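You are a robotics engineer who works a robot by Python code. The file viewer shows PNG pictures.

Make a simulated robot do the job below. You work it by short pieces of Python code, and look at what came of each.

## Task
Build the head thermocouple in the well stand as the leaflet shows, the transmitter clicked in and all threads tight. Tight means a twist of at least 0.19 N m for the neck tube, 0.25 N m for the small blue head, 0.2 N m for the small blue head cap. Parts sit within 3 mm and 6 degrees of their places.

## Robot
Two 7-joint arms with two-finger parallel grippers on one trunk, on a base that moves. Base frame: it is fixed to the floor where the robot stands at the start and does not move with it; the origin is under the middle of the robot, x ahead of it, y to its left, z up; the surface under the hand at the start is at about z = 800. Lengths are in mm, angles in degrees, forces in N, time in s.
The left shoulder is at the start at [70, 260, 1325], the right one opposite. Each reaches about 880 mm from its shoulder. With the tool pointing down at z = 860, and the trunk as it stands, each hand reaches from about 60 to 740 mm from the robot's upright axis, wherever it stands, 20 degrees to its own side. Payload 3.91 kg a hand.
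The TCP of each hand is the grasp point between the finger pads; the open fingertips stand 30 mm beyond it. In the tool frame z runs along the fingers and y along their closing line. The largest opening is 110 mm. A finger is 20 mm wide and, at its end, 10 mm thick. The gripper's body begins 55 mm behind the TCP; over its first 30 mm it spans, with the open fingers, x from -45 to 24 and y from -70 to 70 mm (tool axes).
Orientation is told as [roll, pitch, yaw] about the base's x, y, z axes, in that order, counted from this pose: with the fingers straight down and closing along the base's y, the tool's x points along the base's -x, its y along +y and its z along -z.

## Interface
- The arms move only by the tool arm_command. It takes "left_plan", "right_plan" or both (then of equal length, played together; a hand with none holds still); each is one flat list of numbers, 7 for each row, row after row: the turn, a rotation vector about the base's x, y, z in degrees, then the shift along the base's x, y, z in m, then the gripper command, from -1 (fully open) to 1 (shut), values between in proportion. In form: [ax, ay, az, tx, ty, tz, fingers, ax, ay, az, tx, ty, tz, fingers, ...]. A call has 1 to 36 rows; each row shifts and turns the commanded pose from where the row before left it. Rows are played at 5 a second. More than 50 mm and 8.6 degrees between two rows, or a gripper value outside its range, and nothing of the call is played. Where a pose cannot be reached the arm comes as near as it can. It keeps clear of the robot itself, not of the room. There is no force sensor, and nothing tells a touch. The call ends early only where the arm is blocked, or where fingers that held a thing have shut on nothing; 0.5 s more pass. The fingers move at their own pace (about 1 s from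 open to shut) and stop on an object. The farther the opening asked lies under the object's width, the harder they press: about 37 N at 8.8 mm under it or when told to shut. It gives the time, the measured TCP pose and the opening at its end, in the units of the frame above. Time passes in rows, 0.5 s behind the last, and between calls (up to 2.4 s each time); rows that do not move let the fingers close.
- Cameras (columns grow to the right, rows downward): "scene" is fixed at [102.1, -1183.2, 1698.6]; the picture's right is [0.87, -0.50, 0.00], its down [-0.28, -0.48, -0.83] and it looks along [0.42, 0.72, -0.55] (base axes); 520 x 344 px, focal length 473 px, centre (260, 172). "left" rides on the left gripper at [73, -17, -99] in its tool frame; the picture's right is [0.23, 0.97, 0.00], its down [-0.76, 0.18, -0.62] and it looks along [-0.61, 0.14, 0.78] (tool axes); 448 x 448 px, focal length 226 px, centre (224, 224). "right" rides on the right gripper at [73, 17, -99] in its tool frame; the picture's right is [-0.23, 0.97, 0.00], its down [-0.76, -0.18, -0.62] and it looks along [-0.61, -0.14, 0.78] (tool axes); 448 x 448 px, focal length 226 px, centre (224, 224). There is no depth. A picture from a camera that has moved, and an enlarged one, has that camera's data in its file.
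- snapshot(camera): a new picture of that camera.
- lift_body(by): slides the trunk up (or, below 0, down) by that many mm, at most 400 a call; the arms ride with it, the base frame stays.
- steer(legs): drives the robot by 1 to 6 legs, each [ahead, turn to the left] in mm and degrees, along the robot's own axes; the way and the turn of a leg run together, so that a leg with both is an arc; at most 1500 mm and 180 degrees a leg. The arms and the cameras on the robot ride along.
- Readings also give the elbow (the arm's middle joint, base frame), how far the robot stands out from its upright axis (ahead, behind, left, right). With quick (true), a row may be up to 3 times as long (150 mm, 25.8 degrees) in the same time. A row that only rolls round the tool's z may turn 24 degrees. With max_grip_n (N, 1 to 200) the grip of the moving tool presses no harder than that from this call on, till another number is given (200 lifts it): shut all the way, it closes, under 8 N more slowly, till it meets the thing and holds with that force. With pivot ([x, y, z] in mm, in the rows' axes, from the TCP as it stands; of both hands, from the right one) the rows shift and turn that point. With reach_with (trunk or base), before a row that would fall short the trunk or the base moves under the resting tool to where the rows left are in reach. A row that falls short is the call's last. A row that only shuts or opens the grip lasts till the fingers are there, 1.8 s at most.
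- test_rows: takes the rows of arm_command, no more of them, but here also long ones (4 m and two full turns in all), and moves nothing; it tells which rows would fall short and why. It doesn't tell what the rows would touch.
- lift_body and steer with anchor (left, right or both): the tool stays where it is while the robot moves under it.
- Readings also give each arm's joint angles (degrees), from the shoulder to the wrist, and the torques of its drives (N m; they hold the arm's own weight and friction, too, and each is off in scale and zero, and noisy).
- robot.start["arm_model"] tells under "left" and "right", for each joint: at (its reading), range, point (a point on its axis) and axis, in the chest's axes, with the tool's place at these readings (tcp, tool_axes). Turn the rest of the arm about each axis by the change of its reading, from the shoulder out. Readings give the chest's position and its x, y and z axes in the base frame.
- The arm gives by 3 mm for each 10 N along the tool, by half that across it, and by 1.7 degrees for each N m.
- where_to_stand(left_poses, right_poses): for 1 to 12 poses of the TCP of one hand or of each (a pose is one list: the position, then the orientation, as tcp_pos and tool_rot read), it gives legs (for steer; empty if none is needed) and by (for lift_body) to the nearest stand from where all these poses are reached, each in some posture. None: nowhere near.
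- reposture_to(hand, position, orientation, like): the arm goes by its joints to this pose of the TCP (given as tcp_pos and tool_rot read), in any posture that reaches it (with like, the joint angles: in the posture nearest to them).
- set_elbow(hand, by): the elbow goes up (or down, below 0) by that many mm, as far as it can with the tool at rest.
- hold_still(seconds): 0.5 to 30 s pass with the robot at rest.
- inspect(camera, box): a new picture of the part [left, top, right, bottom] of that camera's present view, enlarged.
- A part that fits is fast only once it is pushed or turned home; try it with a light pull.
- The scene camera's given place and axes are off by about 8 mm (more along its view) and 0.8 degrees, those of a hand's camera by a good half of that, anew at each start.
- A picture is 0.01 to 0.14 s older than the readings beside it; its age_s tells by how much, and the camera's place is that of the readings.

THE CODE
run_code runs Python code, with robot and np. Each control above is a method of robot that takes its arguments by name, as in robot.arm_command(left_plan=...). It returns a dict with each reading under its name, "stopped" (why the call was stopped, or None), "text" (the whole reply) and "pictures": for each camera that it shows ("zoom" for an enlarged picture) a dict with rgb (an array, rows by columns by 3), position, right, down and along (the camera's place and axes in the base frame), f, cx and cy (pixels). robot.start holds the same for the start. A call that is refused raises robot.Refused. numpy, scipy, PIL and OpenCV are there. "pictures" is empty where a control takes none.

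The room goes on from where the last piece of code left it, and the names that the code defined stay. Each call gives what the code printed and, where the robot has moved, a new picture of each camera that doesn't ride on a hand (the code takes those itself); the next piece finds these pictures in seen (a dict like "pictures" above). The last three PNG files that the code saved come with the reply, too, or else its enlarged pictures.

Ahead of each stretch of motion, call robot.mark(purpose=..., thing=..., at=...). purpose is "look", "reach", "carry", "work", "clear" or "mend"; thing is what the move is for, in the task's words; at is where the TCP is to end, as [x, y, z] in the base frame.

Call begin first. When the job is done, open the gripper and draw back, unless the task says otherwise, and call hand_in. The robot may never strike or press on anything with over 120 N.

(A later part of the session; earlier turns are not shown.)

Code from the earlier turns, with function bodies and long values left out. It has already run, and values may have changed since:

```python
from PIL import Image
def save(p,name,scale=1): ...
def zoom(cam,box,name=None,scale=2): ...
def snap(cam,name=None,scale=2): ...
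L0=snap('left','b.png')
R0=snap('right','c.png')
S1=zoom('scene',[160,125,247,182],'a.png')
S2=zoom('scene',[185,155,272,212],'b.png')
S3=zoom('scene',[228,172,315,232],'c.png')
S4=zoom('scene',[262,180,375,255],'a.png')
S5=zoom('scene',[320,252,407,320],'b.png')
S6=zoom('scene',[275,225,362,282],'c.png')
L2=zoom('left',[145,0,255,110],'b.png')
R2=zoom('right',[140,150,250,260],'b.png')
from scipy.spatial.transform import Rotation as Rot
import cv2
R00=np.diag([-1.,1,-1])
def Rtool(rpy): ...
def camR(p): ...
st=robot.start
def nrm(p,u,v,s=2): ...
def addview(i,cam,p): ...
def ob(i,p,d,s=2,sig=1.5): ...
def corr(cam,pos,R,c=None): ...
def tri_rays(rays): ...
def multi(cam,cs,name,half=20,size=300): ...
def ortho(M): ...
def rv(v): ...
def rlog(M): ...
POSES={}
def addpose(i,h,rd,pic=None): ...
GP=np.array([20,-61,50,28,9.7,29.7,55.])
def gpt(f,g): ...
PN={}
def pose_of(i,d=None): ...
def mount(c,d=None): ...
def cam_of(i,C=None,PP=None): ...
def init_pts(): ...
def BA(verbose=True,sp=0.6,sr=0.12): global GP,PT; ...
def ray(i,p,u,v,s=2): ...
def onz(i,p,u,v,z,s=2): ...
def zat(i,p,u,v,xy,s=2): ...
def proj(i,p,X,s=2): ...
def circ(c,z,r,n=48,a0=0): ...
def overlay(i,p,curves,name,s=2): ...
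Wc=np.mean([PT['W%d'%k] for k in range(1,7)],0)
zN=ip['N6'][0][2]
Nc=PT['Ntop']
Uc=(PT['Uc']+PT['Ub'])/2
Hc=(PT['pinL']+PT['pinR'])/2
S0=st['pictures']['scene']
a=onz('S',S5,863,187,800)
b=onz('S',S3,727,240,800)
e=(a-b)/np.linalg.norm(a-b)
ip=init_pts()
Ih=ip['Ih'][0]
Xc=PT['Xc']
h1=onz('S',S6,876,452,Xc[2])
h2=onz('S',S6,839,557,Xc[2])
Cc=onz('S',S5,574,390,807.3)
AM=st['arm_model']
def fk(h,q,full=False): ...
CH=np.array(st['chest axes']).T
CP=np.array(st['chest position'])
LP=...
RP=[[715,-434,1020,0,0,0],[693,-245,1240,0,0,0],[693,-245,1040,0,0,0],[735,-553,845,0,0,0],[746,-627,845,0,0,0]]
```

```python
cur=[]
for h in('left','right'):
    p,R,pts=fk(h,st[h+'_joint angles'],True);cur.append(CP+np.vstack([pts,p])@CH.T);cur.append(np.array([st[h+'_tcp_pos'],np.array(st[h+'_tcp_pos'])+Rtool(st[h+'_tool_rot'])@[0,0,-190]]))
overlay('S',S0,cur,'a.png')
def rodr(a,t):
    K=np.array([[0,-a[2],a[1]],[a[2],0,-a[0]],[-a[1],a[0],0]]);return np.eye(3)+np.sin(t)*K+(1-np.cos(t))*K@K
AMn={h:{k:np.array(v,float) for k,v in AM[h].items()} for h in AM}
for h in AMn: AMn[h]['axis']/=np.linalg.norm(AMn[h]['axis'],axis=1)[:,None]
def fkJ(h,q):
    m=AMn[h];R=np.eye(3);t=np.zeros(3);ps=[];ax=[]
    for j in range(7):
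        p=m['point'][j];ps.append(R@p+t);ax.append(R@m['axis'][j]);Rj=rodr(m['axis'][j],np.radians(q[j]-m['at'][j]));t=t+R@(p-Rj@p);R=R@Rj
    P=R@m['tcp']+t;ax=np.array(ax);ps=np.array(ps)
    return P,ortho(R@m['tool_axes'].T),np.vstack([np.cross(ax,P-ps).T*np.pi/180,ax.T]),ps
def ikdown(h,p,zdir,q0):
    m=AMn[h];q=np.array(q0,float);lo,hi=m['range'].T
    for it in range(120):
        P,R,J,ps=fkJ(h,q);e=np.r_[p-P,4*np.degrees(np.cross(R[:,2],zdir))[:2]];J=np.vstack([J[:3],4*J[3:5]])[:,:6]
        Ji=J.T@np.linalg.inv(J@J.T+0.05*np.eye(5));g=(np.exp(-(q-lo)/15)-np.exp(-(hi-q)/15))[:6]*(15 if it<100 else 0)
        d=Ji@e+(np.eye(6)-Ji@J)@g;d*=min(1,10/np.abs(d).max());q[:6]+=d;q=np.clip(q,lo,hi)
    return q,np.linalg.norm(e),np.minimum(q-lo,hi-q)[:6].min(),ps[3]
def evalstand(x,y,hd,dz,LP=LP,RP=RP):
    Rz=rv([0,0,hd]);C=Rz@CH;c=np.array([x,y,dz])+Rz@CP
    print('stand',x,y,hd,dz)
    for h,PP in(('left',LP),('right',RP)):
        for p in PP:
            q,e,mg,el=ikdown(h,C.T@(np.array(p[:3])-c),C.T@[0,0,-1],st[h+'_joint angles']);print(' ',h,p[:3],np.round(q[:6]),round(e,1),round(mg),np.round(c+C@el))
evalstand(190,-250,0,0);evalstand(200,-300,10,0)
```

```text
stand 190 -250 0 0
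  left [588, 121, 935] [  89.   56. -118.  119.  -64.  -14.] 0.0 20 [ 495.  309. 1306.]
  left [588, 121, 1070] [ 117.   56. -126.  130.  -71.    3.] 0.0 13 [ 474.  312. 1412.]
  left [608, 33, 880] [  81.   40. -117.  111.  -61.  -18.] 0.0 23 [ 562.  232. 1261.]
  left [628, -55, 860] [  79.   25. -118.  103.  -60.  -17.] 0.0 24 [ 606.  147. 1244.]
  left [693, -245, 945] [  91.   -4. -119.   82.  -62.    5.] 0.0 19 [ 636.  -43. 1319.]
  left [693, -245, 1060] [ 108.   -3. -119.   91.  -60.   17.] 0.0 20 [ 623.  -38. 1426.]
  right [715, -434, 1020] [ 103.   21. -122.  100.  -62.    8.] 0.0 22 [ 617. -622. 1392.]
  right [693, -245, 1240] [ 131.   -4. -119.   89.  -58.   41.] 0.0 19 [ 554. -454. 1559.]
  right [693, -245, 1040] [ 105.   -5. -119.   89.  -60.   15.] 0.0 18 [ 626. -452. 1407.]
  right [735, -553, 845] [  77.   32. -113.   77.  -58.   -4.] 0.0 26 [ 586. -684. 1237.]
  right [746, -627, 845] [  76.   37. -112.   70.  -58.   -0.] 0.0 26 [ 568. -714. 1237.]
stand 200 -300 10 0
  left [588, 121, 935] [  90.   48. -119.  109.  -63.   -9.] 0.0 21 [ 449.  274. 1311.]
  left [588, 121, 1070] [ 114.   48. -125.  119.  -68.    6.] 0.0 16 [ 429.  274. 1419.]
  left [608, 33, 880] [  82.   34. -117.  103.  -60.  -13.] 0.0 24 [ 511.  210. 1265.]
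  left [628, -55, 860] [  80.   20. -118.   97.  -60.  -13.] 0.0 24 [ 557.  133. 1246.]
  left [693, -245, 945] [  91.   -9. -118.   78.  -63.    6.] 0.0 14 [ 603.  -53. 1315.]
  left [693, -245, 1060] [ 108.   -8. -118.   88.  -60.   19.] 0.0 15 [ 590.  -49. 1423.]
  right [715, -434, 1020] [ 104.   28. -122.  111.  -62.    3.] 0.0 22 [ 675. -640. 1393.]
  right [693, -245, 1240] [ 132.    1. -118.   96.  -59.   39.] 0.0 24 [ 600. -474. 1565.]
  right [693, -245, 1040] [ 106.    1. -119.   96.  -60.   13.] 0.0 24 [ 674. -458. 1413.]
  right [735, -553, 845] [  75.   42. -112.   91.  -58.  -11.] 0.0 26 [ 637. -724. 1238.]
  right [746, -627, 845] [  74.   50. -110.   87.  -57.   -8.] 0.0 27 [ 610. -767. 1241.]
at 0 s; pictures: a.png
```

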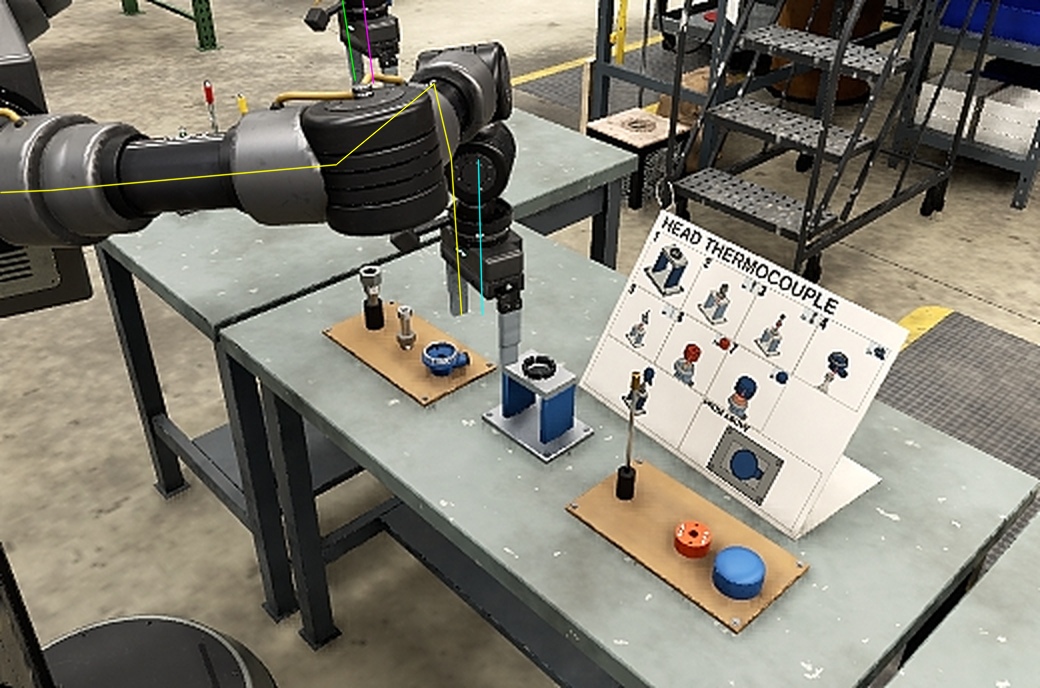

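```python
robot.mark(purpose='reach',thing='well stand',at=[833,-104,1213])
r=robot.steer(legs=[[0,-46.5],[276,0],[0,41.5]]);print(r['text'])
```

```text
clock: 6.7
left_tcp_pos: [832.7, -96.1, 1211.6]
left_tool_rot: [-1.4, -2.5, -2.9]
left_grip_width: 110.0
left_joint angles: [114.4, 11.6, -108.1, 69.1, -83.8, 24.8, 147.7]
left_joint torques: [23.38, 0.72, 4.2, -0.98, -0.17, 0.3, 0.2]
left_elbow: [631.7, 80.8, 1471.0]
right_tcp_pos: [694.0, -604.3, 1110.7]
right_tool_rot: [0.0, -0.5, -4.9]
right_grip_width: 110.1
right_joint angles: [106.3, 46.8, -105.7, 99.0, -84.1, 9.6, 141.2]
right_joint torques: [20.25, -3.2, 6.7, -1.06, 0.23, -0.28, 0.19]
right_elbow: [483.3, -735.5, 1394.3]
trunk travel left (down, up): [-835.0, 105.0]
robot x, y, heading: [187.0, -192.2, -5.0]
stands out: [680.0, 284.0, 387.0, 593.0]
chest position: [202.1, -193.3, 1327.4]
chest axes: [[0.9962, -0.0865, -0.0099], [0.0865, 0.9963, 0.0001], [0.0099, -0.001, 1.0]]
at 7 s; pictures: scene
```

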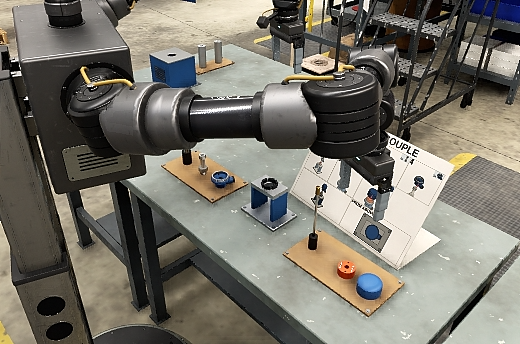

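```python
RD=r
Ra=snap('right','a.png');La=snap('left')
addpose('R1','right',RD,Ra);addpose('L1','left',RD,La)
for i in('R1','L1'):
    m=POSES[i][1];print(m[0][0]-m[1][0],rlog(m[0][1]@m[1][1].T))
def zoomat(i,X,half,name=None,scale=2):
    cam='scene' if i=='S' else POSES[i][0];P=S0 if i=='S' else L0
    u,v=proj(i,P,X,1)[0];H,W=P['rgb'].shape[:2];hu=half*W/H
    u=min(max(u,hu),W-hu);v=min(max(v,half),H-half)
    return zoom(cam,[round(u-hu),round(v-half),round(u+hu),round(v+half)],name,scale)
Rb=zoomat('R1',[740,-595,830],50,'b.png');Rc=zoomat('R1',[715,-420,830],65,'c.png')
for k in('TRc','TRd','Xc','Xh1'):print(k,proj('R1',Rb,PT[k]))
for k in('TRa','TRb'):print(k,proj('R1',Rc,PT[k]))
```

```text
[ 1.22  0.01 -1.62] [ 0.07 -0.03 -0.03]
[0.75 1.44 1.24] [0.02 0.14 0.05]
TRc [[-27.66 348.8 ]]
TRd [[336.84 894.32]]
Xc [[668.65 335.47]]
Xh1 [[738.17 390.21]]
TRa [[421.85   0.44]]
TRb [[539.77 670.58]]
at 7 s; pictures: a.png, b.png, c.png
```

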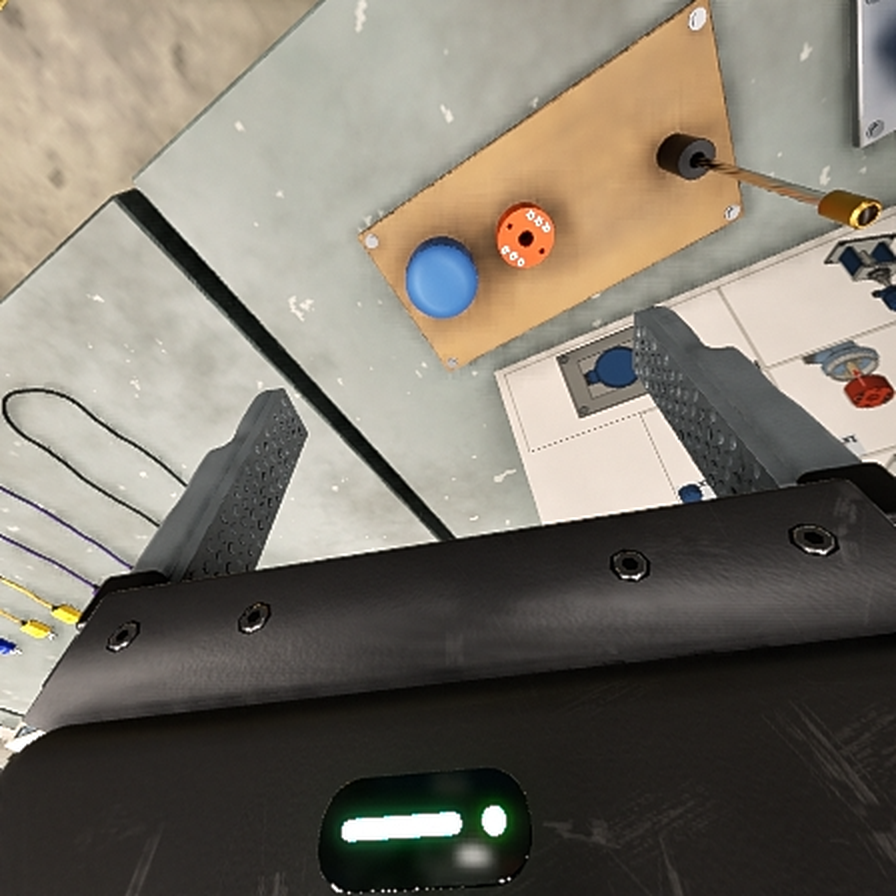

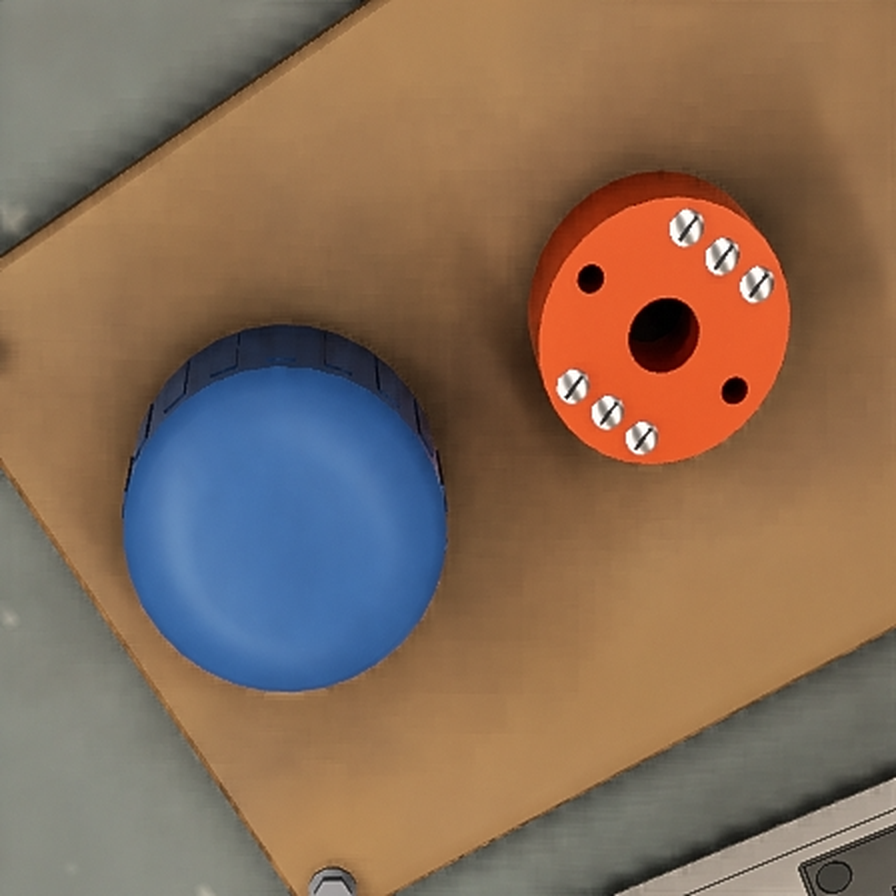

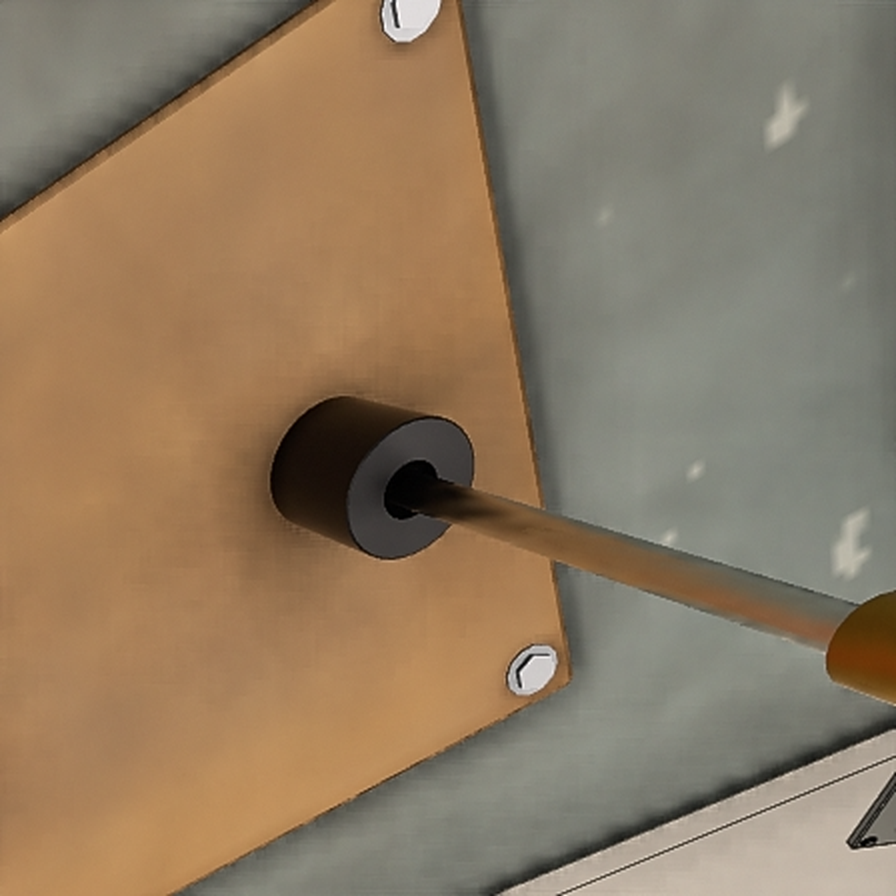

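```python
TIL={}
def tiles(i,items,name,half=18,T=224,cols=4):
    # items: dict name->3D point ; montage of zooms centred on predictions
    cam='scene' if i=='S' else POSES[i][0];P=S0 if i=='S' else L0;H,W=P['rgb'].shape[:2];out=[];ims=[]
    o,R=cam_of(i)
    for k,X in items.items():
        if ((np.array(X)-o)@R)[2]<=0: continue
        u,v=proj(i,P,X,1)[0]
        if not(3<u<W-3 and 3<v<(H-3 if i=='S' else 285)):continue
        z=zoomat(i,X,28 if i=='S' else 36);c=proj(i,z,X,1)[0];k0=z['f']/P['f'];s=T/(2*half*k0)
        M=np.array([[s,0,T/2-0.5-s*(c[0]-0.5)],[0,s,T/2-0.5-s*(c[1]-0.5)]])
        im=cv2.warpAffine(np.asarray(z['rgb']).astype('uint8'),M,(T,T),flags=cv2.INTER_CUBIC)
        cv2.putText(im,k,(3,14),cv2.FONT_HERSHEY_SIMPLEX,0.5,(0,255,0),1);im[0,:]=0;im[:,0]=0
        out.append((k,dict(f=z['f']*s,cx=T/2+s*(z['cx']-c[0]),cy=T/2+s*(z['cy']-c[1]))));ims.append(im)
    while len(ims)%cols: ims.append(ims[0]*0)
    Image.fromarray(np.vstack([np.hstack(ims[j:j+cols]) for j in range(0,len(ims),cols)])).save(name)
    TIL[name]=(i,out,T,cols);print(name,[(k,(j%cols*T+T//2,j//cols*T+T//2)) for j,(k,_) in enumerate(out)])
def tob(name,d,sig=1.5):
    i,out,T,cols=TIL[name];ks=[k for k,_ in out]
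    for k,(u,v) in d.items():
        j=ks.index(k);ob(i,out[j][1],{k:(u-j%cols*T,v-j//cols*T)},s=1,sig=sig)
def gfeat(i,fs=('s0','s1','s2','s3')):
    p,R=pose_of(i);return {'g:%s@%s'%(f,i):p+R@gpt(f,GP) for f in fs}
LM=lambda *pre:{k:v for k,v in PT.items() if k.startswith(pre)}
ob('R1',Rb,dict(Xc=(664,335),Xh1=(734,390),Xh2=(590,278)));ob('S',S6,dict(Xh2=(839,557)))
ob('R1',Rc,dict(TRb=(536,672),Ih=(411,489)))
ob('S',S4,dict(Itop=(516,61)))
tiles('R1',{**LM('TR','ST'),'Itop':onz('R1',Ra,865,213,1009)},'a.png')
tiles('S',{**gfeat('R1',('s0','s1','s2','s3','pp','pm')),**gfeat('L1')},'b.png',half=9)
```

```text
a.png [('STd', (112, 112)), ('TRa', (336, 112)), ('TRb', (560, 112)), ('TRd', (784, 112)), ('TRc', (112, 336)), ('Itop', (336, 336))]
b.png [('g:s0@R1', (112, 112)), ('g:s1@R1', (336, 112)), ('g:s2@R1', (560, 112)), ('g:s3@R1', (784, 112)), ('g:pp@R1', (112, 336)), ('g:pm@R1', (336, 336)), ('g:s0@L1', (560, 336)), ('g:s1@L1', (784, 336)), ('g:s2@L1', (112, 560)), ('g:s3@L1', (336, 560))]
at 7 s; pictures: a.png, b.png
```

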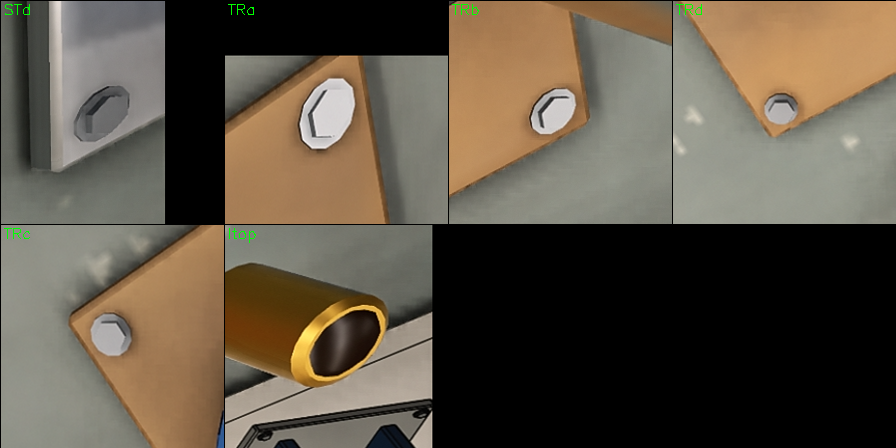

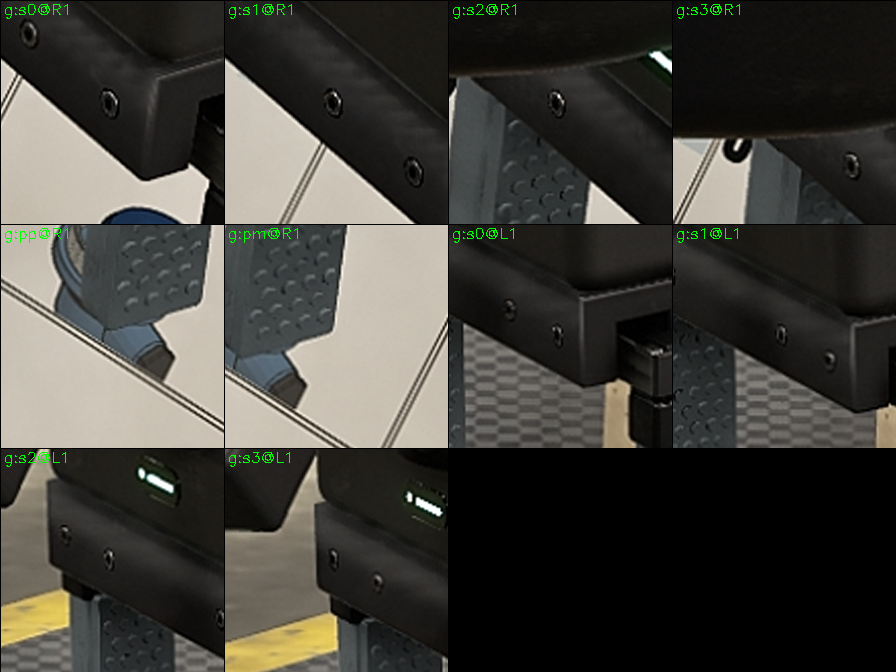

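```python
tob('a.png',dict(STd=(108,113),TRa=(333,113),TRb=(556,113),TRd=(781,111),TRc=(110,335),Itop=(344,343)))
tob('b.png',{'g:s0@R1':(110,103),'g:s1@R1':(333,102),'g:s2@R1':(557,103),'g:s0@L1':(558,335),'g:s1@L1':(781,335),'g:s2@L1':(109,559),'g:s3@L1':(333,559)})
BA(['I','X','W','N','U','pin'],sp=0.8,sr=0.08)
def Ryaw(y): return Rtool([0,0,y])
def gcmd(w): return float(np.clip(1-w/55,-1,1))
def path(p0,R0_,pts,R1=None,w0=110,w1=None,n=None,vmax=42,turn=None,rad=40,rspan=(0,1),wspan=(0,1)):
    # smooth polyline with rounded corners; returns rows
    P=[np.array(p0,float)]+[np.array(p,float) for p in pts];C=[P[0]]
    for a,b,c in zip(P,P[1:],P[2:]):
        ra=min(rad,np.linalg.norm(b-a)/2,np.linalg.norm(c-b)/2);u=b+(a-b)/np.linalg.norm(a-b)*ra;v=b+(c-b)/np.linalg.norm(c-b)*ra
        C+=[(1-t)**2*u+2*t*(1-t)*b+t*t*v for t in np.linspace(0,1,12)]
    C=np.array(C+[P[-1]]);s=np.r_[0,np.cumsum(np.linalg.norm(np.diff(C,axis=0),axis=1)+1e-9)]
    rot=np.zeros(3) if R1 is None else rlog(R1@R0_.T)
    if turn is not None: rot=np.array([0,0,turn],float)
    w1=w0 if w1 is None else w1
    n=n or 2
    while True:
        k=np.arange(n)+0.5;v=np.minimum(1,np.minimum(k,n-k)/min(2.5,n/2));f=np.r_[0,np.cumsum(v)/v.sum()]
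        X=np.array([np.interp(f*s[-1],s,C[:,j]) for j in range(3)]).T;fr=np.clip((f-rspan[0])/(rspan[1]-rspan[0]),0,1)
        dX=np.diff(X,axis=0);dR=np.outer(np.diff(fr),rot)
        if np.linalg.norm(dX,axis=1).max()<=vmax and np.linalg.norm(dR,axis=1).max()<=8.4:break
        n+=1
    fw=np.clip((f[1:]-wspan[0])/(wspan[1]-wspan[0]),0,1)
    return np.c_[dR,dX/1000,[gcmd(w0+(w1-w0)*x) for x in fw]]
flat=lambda rows:[float(x) for x in np.asarray(rows).ravel()]
CMD={'left':list(pose_of('L1')),'right':list(pose_of('R1'))}
def brief(r,h):
    print('t',r['clock'],'stopped',r['stopped'],'|',h,r[h+'_tcp_pos'],r[h+'_tool_rot'],'w',r[h+'_grip_width'],'\n  q',r[h+'_joint angles'],'tau',r[h+'_joint torques'],'\n  cmd',CMD[h][0],Rot.from_matrix(CMD[h][1]@R00).as_euler('xyz',degrees=True),'chest',r['chest position'])
def adv(h,rows):
    for row in rows: CMD[h]=[CMD[h][0]+row[3:6]*1000,rv(row[:3])@CMD[h][1]]
def play(h,rows,**kw):
    global RD
    rows=np.asarray(rows,float);RD=robot.arm_command(**{h+'_plan':flat(rows)},**kw);adv(h,rows);brief(RD,h)
    if RD['stopped']:print(RD['text'])
    return RD
Wc=np.mean([PT['W%d'%k] for k in range(1,7)],0);print(Wc)
rows=path(*CMD['left'],[[Wc[0],Wc[1],1040],[Wc[0],Wc[1],855]],Ryaw(-35),110,60)
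print(len(rows));t=robot.test_rows(left_plan=flat(rows));print(t['text'])
```

```text
cost 32.943392353082395 rms 0.40884337172240537 G [ 22.97 -64.16  45.85  25.18   9.64  29.7   55.53]
scene [ 5.59  2.84 15.65 -0.36  0.33 -0.24] [1.53 1.43 1.69 0.07 0.07 0.07]
left [ 0.59  2.02  0.25 -0.13 -0.17  0.24] [0.17 0.38 0.73 0.1  0.08 0.04]
right [-3.1   0.5   1.09 -0.16  0.12  0.18] [0.14 0.38 0.73 0.1  0.06 0.04]
L0 [ 0.69 -0.85 -1.   -0.04 -0.01 -0.05]
R0 [-0.04 -0.32  0.25 -0.07  0.   -0.11]
R1 [-0.31  0.26  0.71 -0.06  0.02  0.03]
L1 [-0.49 -0.46 -0.14 -0.01 -0.07 -0.02]
W1 [572.94 131.11 914.58] [0.69 0.68 0.96]
W2 [589.23 138.86 914.58] [0.7  0.69 0.96]
W3 [604.28 128.18 914.58] [0.7  0.68 0.96]
W4 [602.5  110.33 914.58] [0.69 0.66 0.96]
W5 [586.61 102.73 914.57] [0.68 0.65 0.96]
W6 [571.24 113.34 914.6 ] [0.69 0.66 0.96]
Ntop [607.66  32.83 881.98] [0.69 0.61 1.04]
pinL [629.83 -38.55 850.42] [0.71 0.6  1.  ]
pinR [625.6  -71.17 850.44] [0.69 0.58 0.99]
Uc [ 673.26 -296.49  903.07] [0.67 0.49 1.  ]
Ud [ 731.5  -283.23  903.07] [0.74 0.51 1.  ]
Ub [ 711.1  -193.71  903.07] [0.68 0.58 0.99]
Xc [ 733.88 -553.68  828.55] [0.75 0.56 1.06]
Xh1 [ 746.84 -543.7   828.54] [0.77 0.56 1.06]
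N6 [596.31  22.03 833.49] [0.76 0.65 1.1 ]
N1 [592.58  37.87 833.61] [0.75 0.66 1.11]
Ih [ 714.68 -434.8   849.03] [0.73 0.51 1.1 ]
Xh2 [ 720.71 -563.96  828.55] [0.75 0.58 1.07]
Itop [ 715.23 -434.65 1008.5 ] [0.96 1.17 1.61]
[587.8  120.76 914.58]
16
every row is in reach
at 7 s; pictures: scene
```

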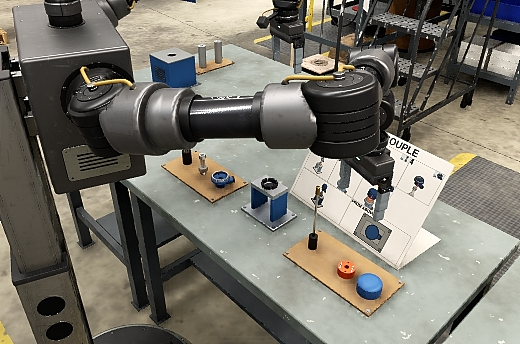

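```python
robot.mark(purpose='reach',thing='thermowell',at=[588,121,935])
r=robot.lift_body(by=80);print(r['left_tcp_pos'],r['left_tool_rot'],r['right_tcp_pos'],r['right_tool_rot'])
for h in CMD: CMD[h][0]=(CMD[h][0]+[0,0,80]+np.array(r[h+'_tcp_pos']))/2
rows=path(*CMD['left'],[[Wc[0],Wc[1],1050],[Wc[0],Wc[1],972]],Ryaw(-35),110,60,rspan=(0,.85))
play('left',rows)
def look(i,h,name=None):
    p=snap(h,name);addpose(i,h,RD,p);m=POSES[i][1]
    PN[i]=np.r_[(m[1][0]-m[0][0])/2,rlog(m[1][1]@m[0][1].T)/2];print(i,'tcp',m[0][0],'by cam',m[1][0]);return p
La=look('L2','left','a.png')
tiles('L2',LM('TL','ST','U','Ntop','pin','W'),'b.png')
tiles('S',gfeat('L2'),'c.png',half=9)
```

```text
[833.1, -96.5, 1290.9] [-1.4, -2.5, -2.9] [695.3, -603.0, 1189.9] [0.0, -0.5, -4.9]
t 12.2 stopped None | left [584.7, 121.3, 971.8] [-0.3, -0.1, -35.0] w 60.6 
  q [84.0, 52.9, -123.9, 122.8, -57.3, -23.4, 124.1] tau [13.96, 0.71, 3.2, 4.18, -0.33, 0.32, 0.12] 
  cmd [587.8  120.76 972.  ] [  0.   0. -35.] chest [202.0, -193.1, 1407.3]
L2 tcp [584.7 121.3 971.8] by cam [583.81 120.16 972.48]
b.png [('TLb', (112, 112)), ('W1', (336, 112)), ('W2', (560, 112)), ('W3', (784, 112)), ('W4', (112, 336)), ('W5', (336, 336)), ('W6', (560, 336)), ('Ntop', (784, 336)), ('TLc', (112, 560)), ('TLd', (336, 560)), ('pinL', (560, 560)), ('pinR', (784, 560)), ('STa', (112, 784)), ('STc', (336, 784))]
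c.png [('g:s0@L2', (112, 112)), ('g:s1@L2', (336, 112)), ('g:s2@L2', (560, 112)), ('g:s3@L2', (784, 112))]
at 12 s; pictures: scene, a.png, b.png, c.png
```

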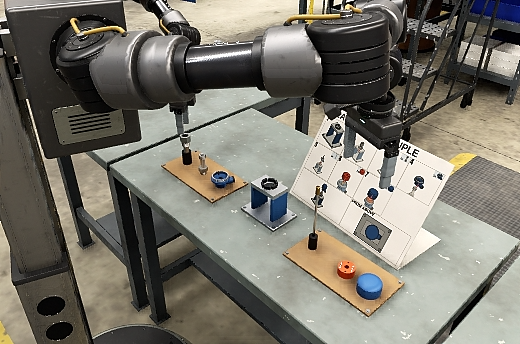

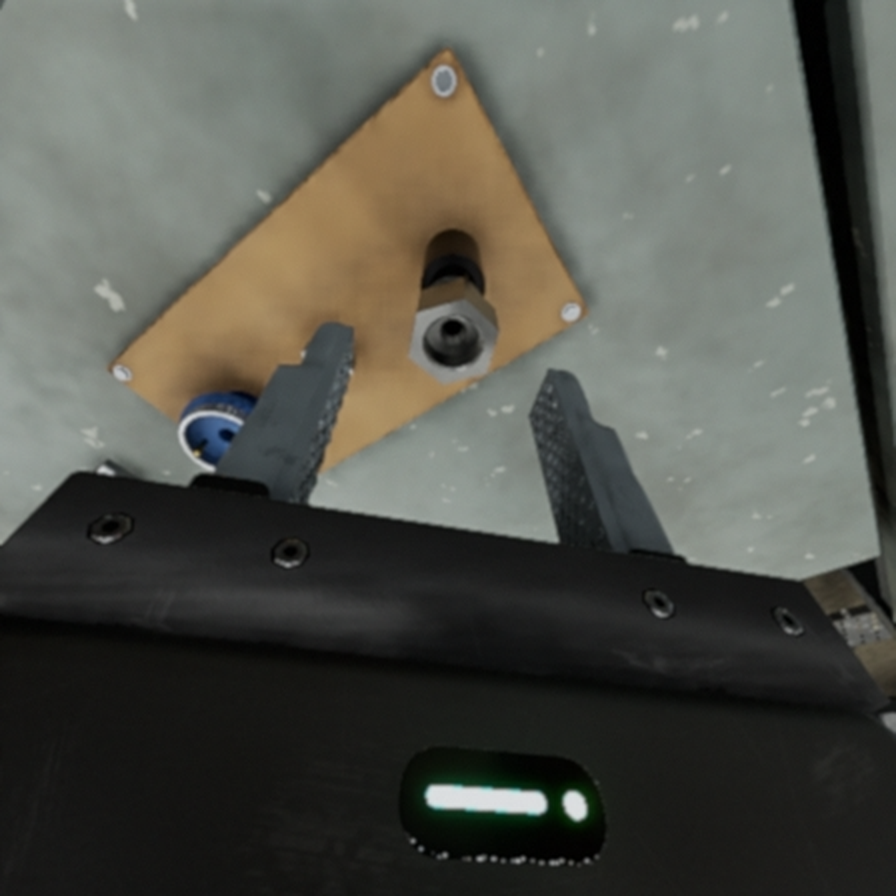

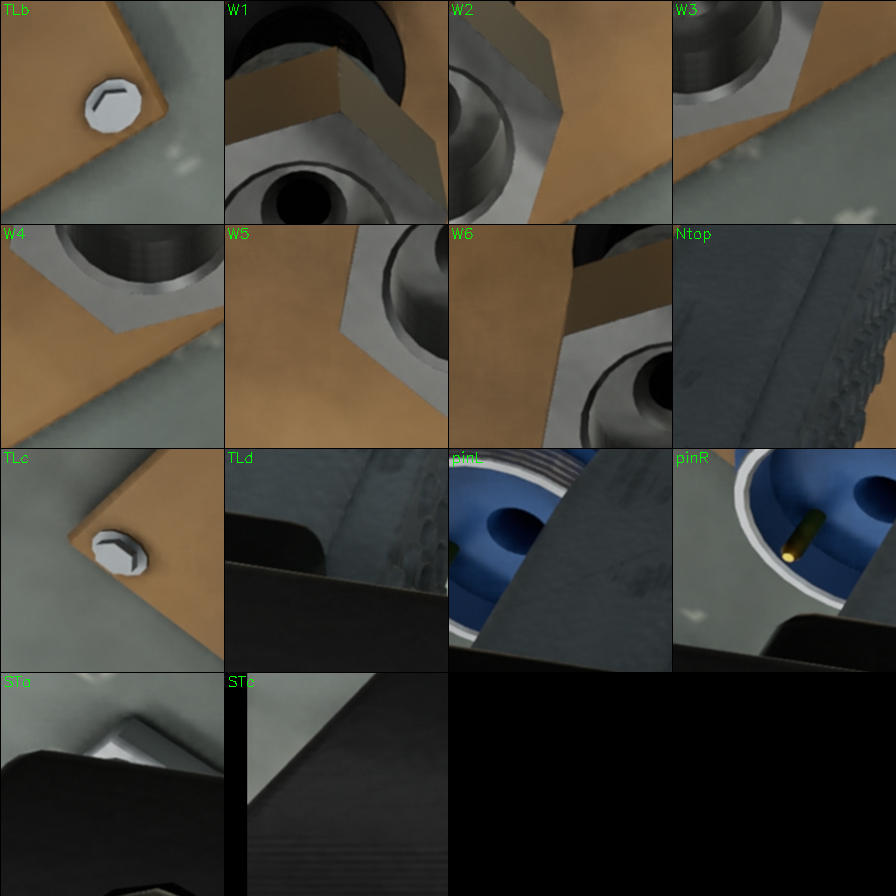

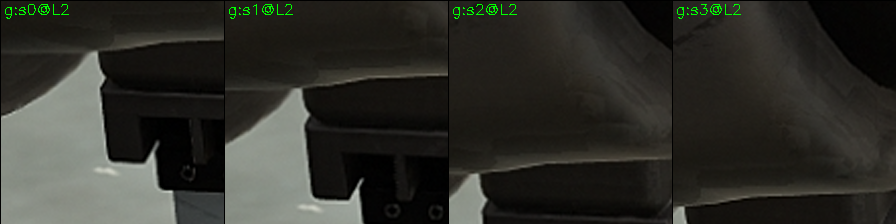

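```python
tob('b.png',dict(TLb=(112,109),W1=(340,112),W2=(563,111),W3=(789,108),W4=(118,332),W5=(340,331),W6=(563,336),TLc=(115,558),pinR=(788,557)))
BA(['W','N','U','pin'],sp=0.8,sr=0.08)
Wc=np.mean([PT['W%d'%k] for k in range(1,7)],0);p,R=pose_of('L2');print(Wc,p,Rot.from_matrix(R@R00).as_euler('xyz',degrees=True),Wc-p)
print(np.mean([np.degrees(np.arctan2(*(PT['W%d'%k]-Wc)[1::-1]))%60 for k in range(1,7)]))
z=zoomat('L2',Wc-[0,0,30],45)
overlay('L2',z,[circ(Wc,852,15.7),circ(Wc,807.3,15.7),circ(Wc,Wc[2]-22,18.1,6,25),circ(Wc,Wc[2],11),circ(Wc,Wc[2]-14,5)],'b.png')
```

```text
cost 38.66608306763523 rms 0.4341455062157422 G [ 22.96 -64.1   45.87  25.19   9.64  29.7   55.51]
scene [ 5.38  2.98 15.22 -0.36  0.34 -0.25] [1.39 1.3  1.5  0.06 0.06 0.06]
left [ 0.57  1.95  0.29 -0.16 -0.16  0.24] [0.15 0.36 0.72 0.09 0.07 0.04]
right [-3.09  0.45  1.13 -0.17  0.11  0.18] [0.13 0.36 0.72 0.09 0.06 0.04]
L0 [ 0.72 -0.64 -1.14 -0.04  0.   -0.06]
R0 [-0.04 -0.28  0.09 -0.07  0.   -0.11]
R1 [-0.23  0.18  0.6  -0.06  0.02  0.03]
L1 [-0.46 -0.48 -0.15 -0.01 -0.07 -0.02]
L2 [-0.57 -0.7   0.73  0.01 -0.04 -0.06]
W1 [573.23 131.33 914.15] [0.53 0.46 0.84]
W2 [589.49 139.08 914.15] [0.54 0.47 0.84]
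W3 [604.43 128.63 914.13] [0.55 0.47 0.84]
W4 [602.67 110.81 914.13] [0.54 0.46 0.84]
W5 [586.64 103.06 914.12] [0.53 0.45 0.84]
W6 [571.5  113.45 914.18] [0.53 0.45 0.84]
Ntop [607.86  33.08 881.53] [0.55 0.46 0.94]
pinL [630.04 -38.34 849.94] [0.58 0.47 0.87]
pinR [625.78 -70.94 849.96] [0.56 0.45 0.86]
Uc [ 673.46 -296.41  902.67] [0.6  0.45 0.88]
Ud [ 731.74 -283.14  902.67] [0.66 0.48 0.88]
Ub [ 711.32 -193.56  902.67] [0.6  0.51 0.88]
N6 [596.51  22.28 833.  ] [0.61 0.51 0.98]
N1 [592.78  38.13 833.12] [0.6  0.51 0.98]
[587.99 121.06 914.14] [584.13 120.6  972.53] [ -0.27  -0.13 -35.06] [  3.87   0.46 -58.38]
25.111437221656843
at 12 s; pictures: b.png
```

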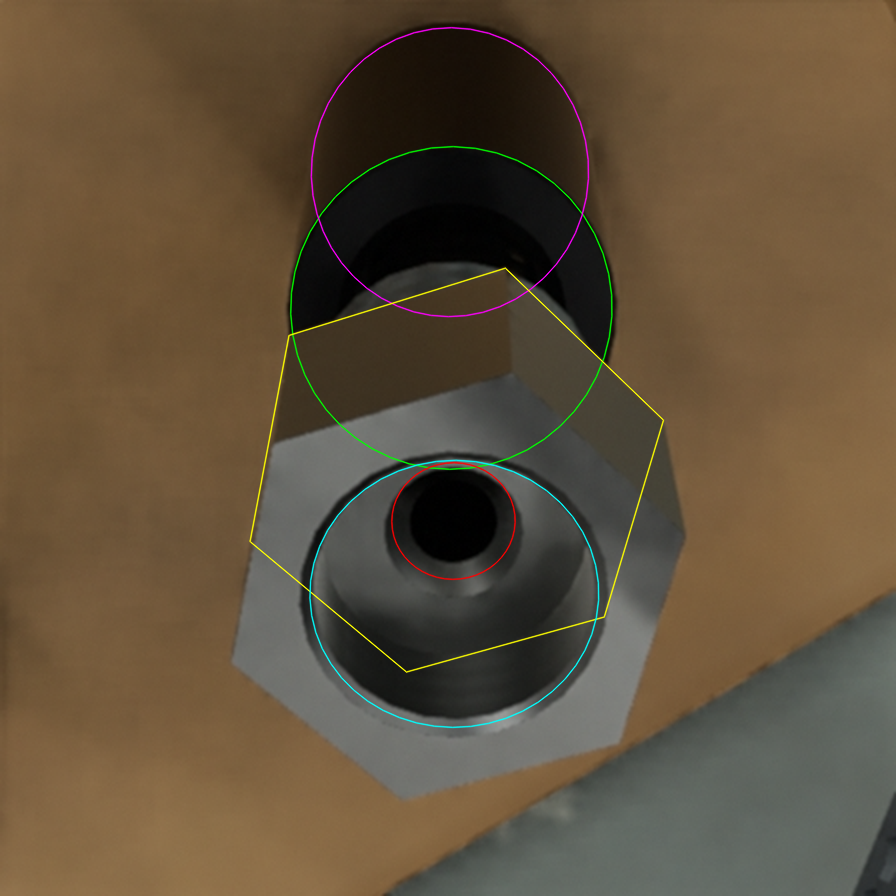

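```python
def sync(i): CMD[POSES[i][0]]=list(pose_of(i))
def griprow(w): return np.array([[0,0,0,0,0,0,gcmd(w)]])
sync('L2')
rows=np.vstack([path(*CMD['left'],[[Wc[0],Wc[1],Wc[2]+20]],Ryaw(-34.9),60,45,vmax=16),griprow(0)])
play('left',rows)
La=look('L3','left')
z=zoomat('L3',Wc,60,'a.png')
zs=zoomat('S',Wc-[0,0,30],28,'c.png')
tiles('L3',LM('TL','W'),'b.png')
```

```text
t 14.1 stopped None | left [588.3, 121.0, 934.3] [0.3, 0.2, -35.0] w 30.7 
  q [78.4, 50.8, -123.7, 116.7, -53.3, -25.3, 119.9] tau [14.32, 2.99, 2.79, 4.36, -0.42, 0.36, 0.06] 
  cmd [587.99 121.06 934.14] [  0.    0.  -34.9] chest [201.2, -192.9, 1406.6]
L3 tcp [588.3 121.  934.3] by cam [588.15 120.37 933.4 ]
b.png [('TLb', (112, 112)), ('W1', (336, 112)), ('W2', (560, 112)), ('W3', (784, 112)), ('W4', (112, 336)), ('W5', (336, 336)), ('W6', (560, 336)), ('TLc', (784, 336)), ('TLd', (112, 560))]
at 14 s; pictures: scene, a.png, c.png, b.png
```

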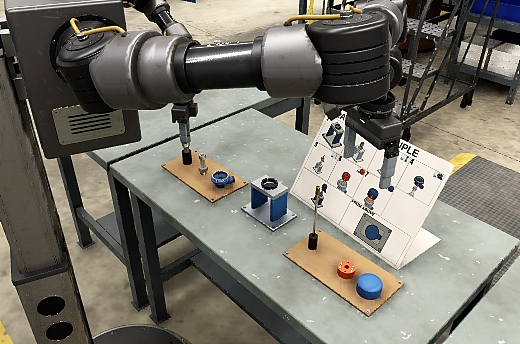

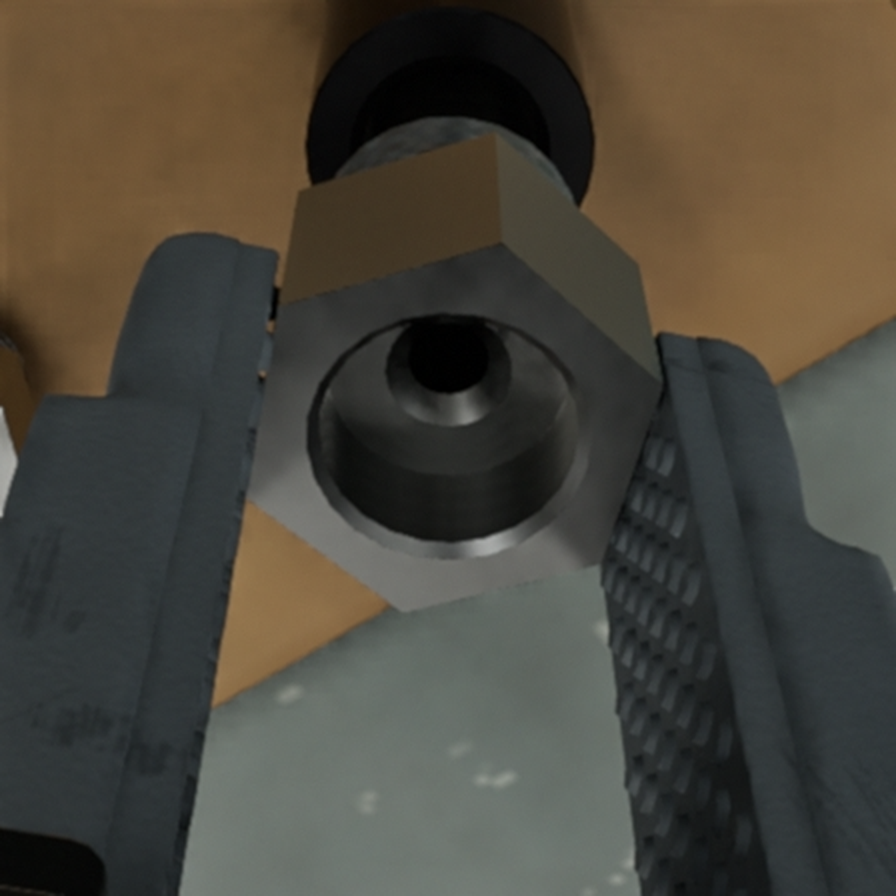

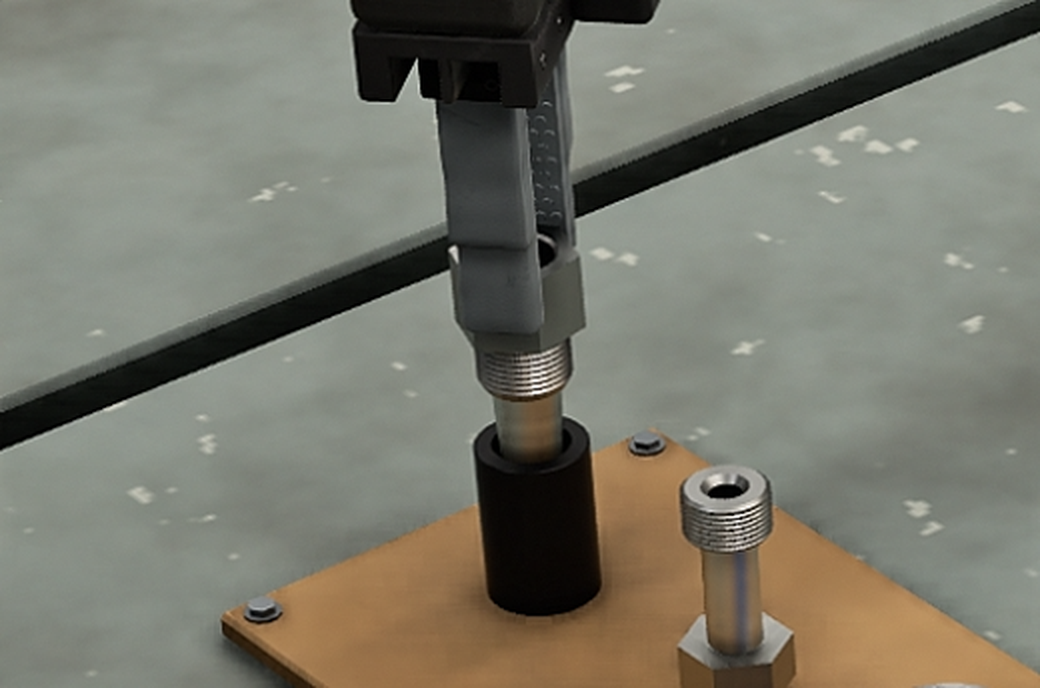

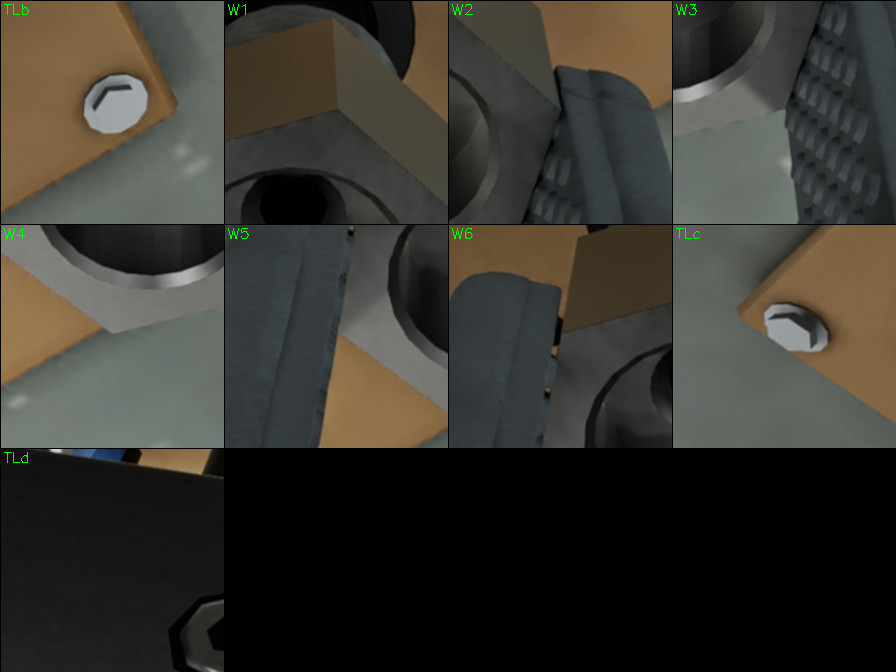

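```python
Uc=(PT['Uc']+PT['Ub'])/2;print(Uc)
robot.mark(purpose='carry',thing='thermowell',at=[692,-245,945])
p=CMD['left'][0]
rows=path(*CMD['left'],[[p[0],p[1],1075],[Uc[0],Uc[1],1085],[Uc[0],Uc[1],1048]],Ryaw(-47.15),0,0,vmax=36,rad=60,rspan=(.2,.9))
play('left',rows)
La=look('L4','left','a.png')
zs=zoomat('S',Uc+[0,0,50],36,'c.png')
tiles('L4',LM('TL','U','ST','TR'),'b.png')
```

```text
[ 692.39 -244.99  902.67]
t 18.7 stopped None | left [693.9, -245.0, 1046.9] [0.1, -0.1, -46.9] w 30.7 
  q [91.9, -4.1, -112.7, 84.0, -67.4, 3.5, 136.6] tau [22.07, 0.44, 5.45, 0.98, -0.21, 0.44, 0.11] 
  cmd [ 692.39 -244.99 1048.  ] [  0.     0.   -47.15] chest [203.2, -192.9, 1406.9]
L4 tcp [ 693.9 -245.  1046.9] by cam [ 693.06 -246.13 1047.77]
b.png [('TLd', (112, 112)), ('STa', (336, 112)), ('STc', (560, 112)), ('STd', (784, 112)), ('Uc', (112, 336)), ('Ud', (336, 336)), ('Ub', (560, 336)), ('TRa', (784, 336)), ('TRb', (112, 560)), ('TRd', (336, 560)), ('TRc', (560, 560))]
at 19 s; pictures: scene, a.png, c.png, b.png
```

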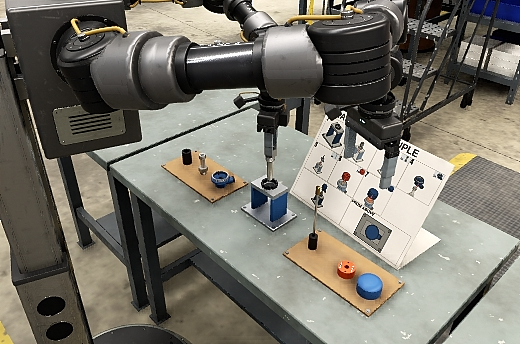

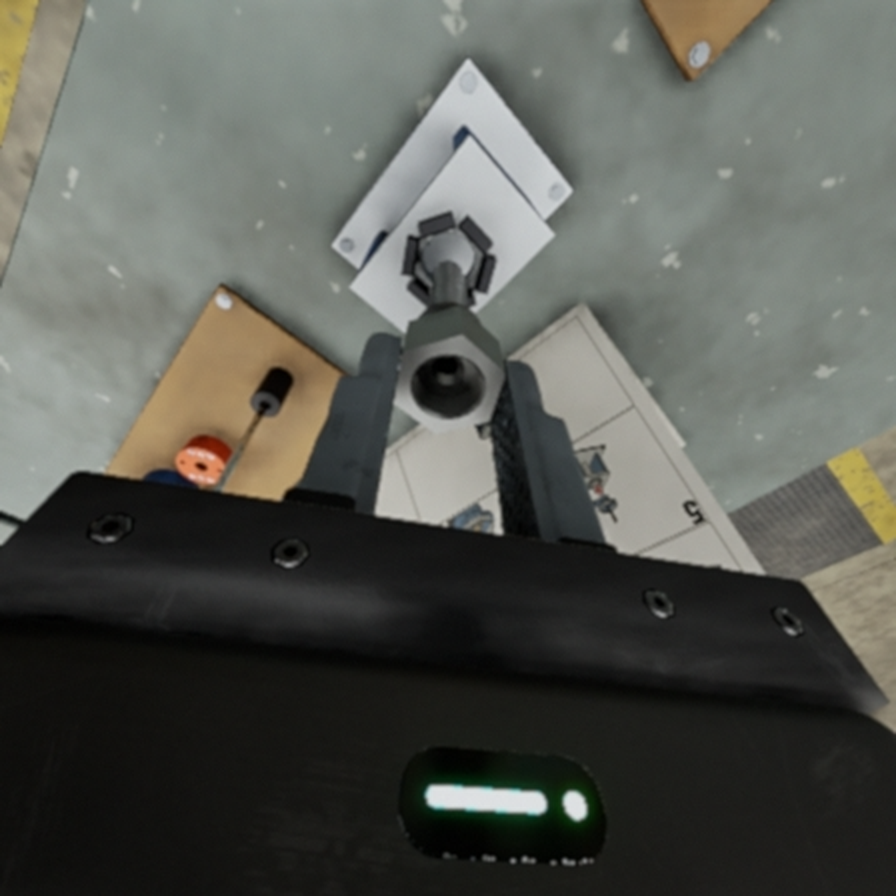

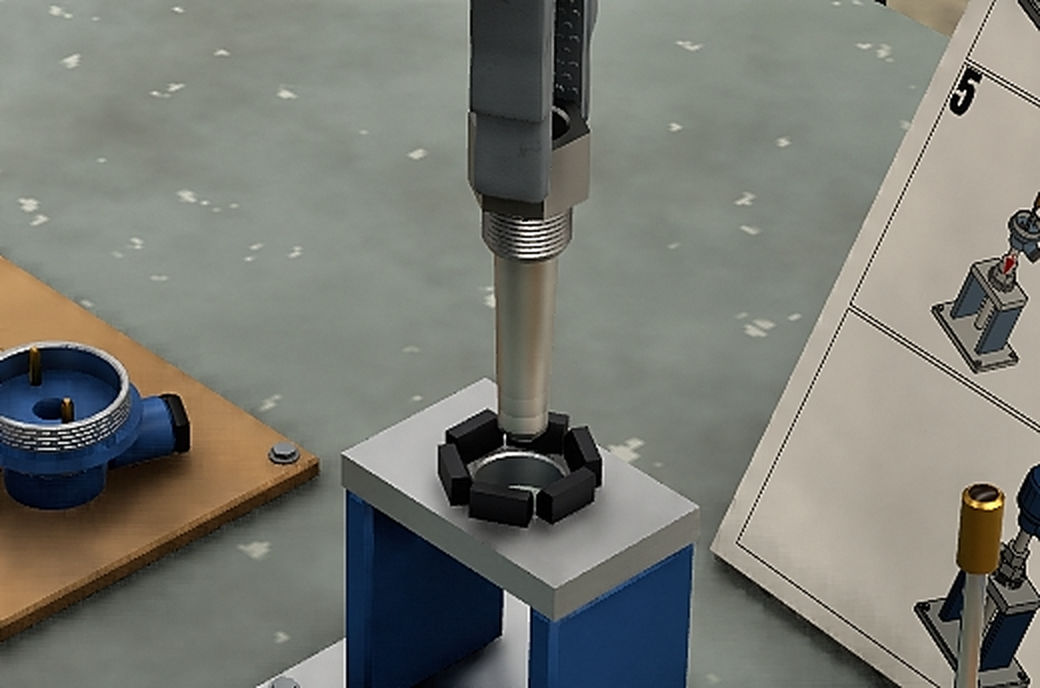

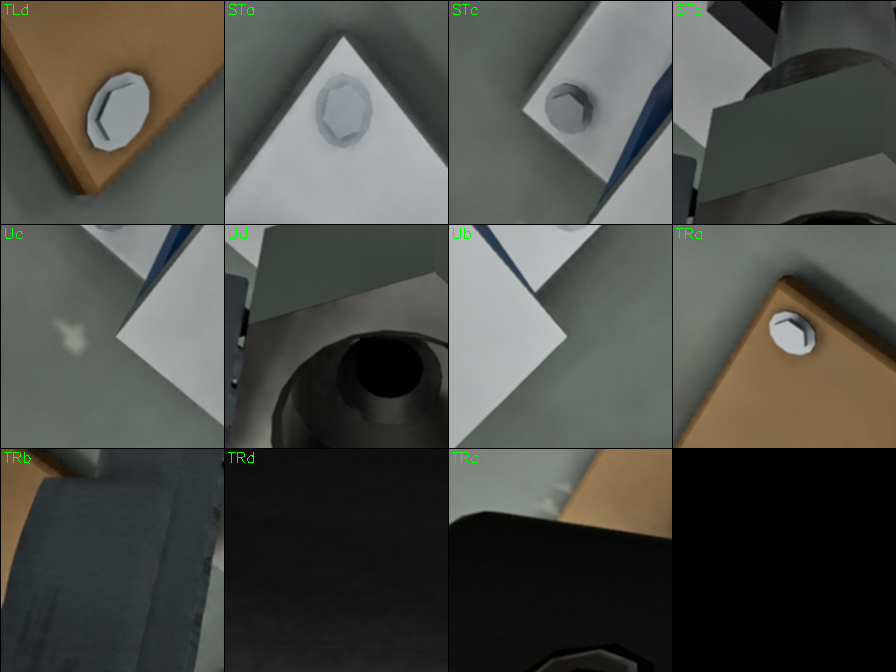

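```python
tob('b.png',dict(TLd=(123,112),STa=(344,112),STc=(567,111),Uc=(116,337),Ub=(567,337),TRa=(790,336)))
ob('S',zs,dict(Ua=(341,453)))
Ua=PT['Uc']+PT['Ub']-PT['Ud']
BA(['U'],sp=0.8,sr=0.08)
Uc=(PT['Uc']+PT['Ub'])/2;p,R=pose_of('L4');print(Uc,p,Rot.from_matrix(R@R00).as_euler('xyz',degrees=True),Uc-p)
def tcirc(i,z,r,n=48,a0=0,c=(0,0)):
    p,R=pose_of(i);return p+circ(c,z,r,n,a0)@R.T
z=zoomat('L4',Uc+[0,0,50],65)
cv=[tcirc('L4',20,18,6),tcirc('L4',42,18,6),tcirc('L4',127,7),circ(Uc,Uc[2],14),circ(Uc,Uc[2]+9,22/np.cos(np.pi/6),6,12.85)]
overlay('L4',z,cv,'a.png');overlay('S',zs,cv,'b.png')
```

```text
cost 44.93574852573186 rms 0.43378096849998704 G [ 23.03 -63.97  45.86  25.18   9.64  29.68  55.47]
scene [ 4.95  4.04 15.92 -0.3   0.37 -0.31] [1.35 1.22 1.43 0.05 0.06 0.06]
left [ 0.63  1.74  0.38 -0.25 -0.19  0.22] [0.13 0.34 0.7  0.08 0.06 0.04]
right [-3.14  0.25  1.22 -0.25  0.14  0.19] [0.13 0.34 0.7  0.08 0.06 0.04]
L0 [ 0.65 -0.56 -1.12 -0.03  0.01 -0.06]
R0 [ 0.06 -0.29  0.   -0.05 -0.   -0.11]
R1 [-0.16  0.34  0.65 -0.05  0.02  0.03]
L1 [-0.51 -0.36  0.08 -0.01 -0.07 -0.02]
L2 [-0.25 -0.57  0.74  0.02 -0.05 -0.06]
L3 [-0.07 -0.31 -0.45  0.03 -0.08  0.02]
L4 [-0.78 -1.05  0.26 -0.04 -0.03 -0.01]
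Uc [ 673.67 -296.49  902.93] [0.5  0.38 0.81]
Ud [ 732.06 -283.06  902.91] [0.6  0.45 0.81]
Ub [ 711.66 -193.47  902.9 ] [0.5  0.4  0.81]
[ 692.67 -244.98  902.91] [ 693.12 -246.05 1047.16] [  0.1   -0.15 -46.91] [  -0.46    1.07 -144.25]
at 19 s; pictures: a.png, b.png
```

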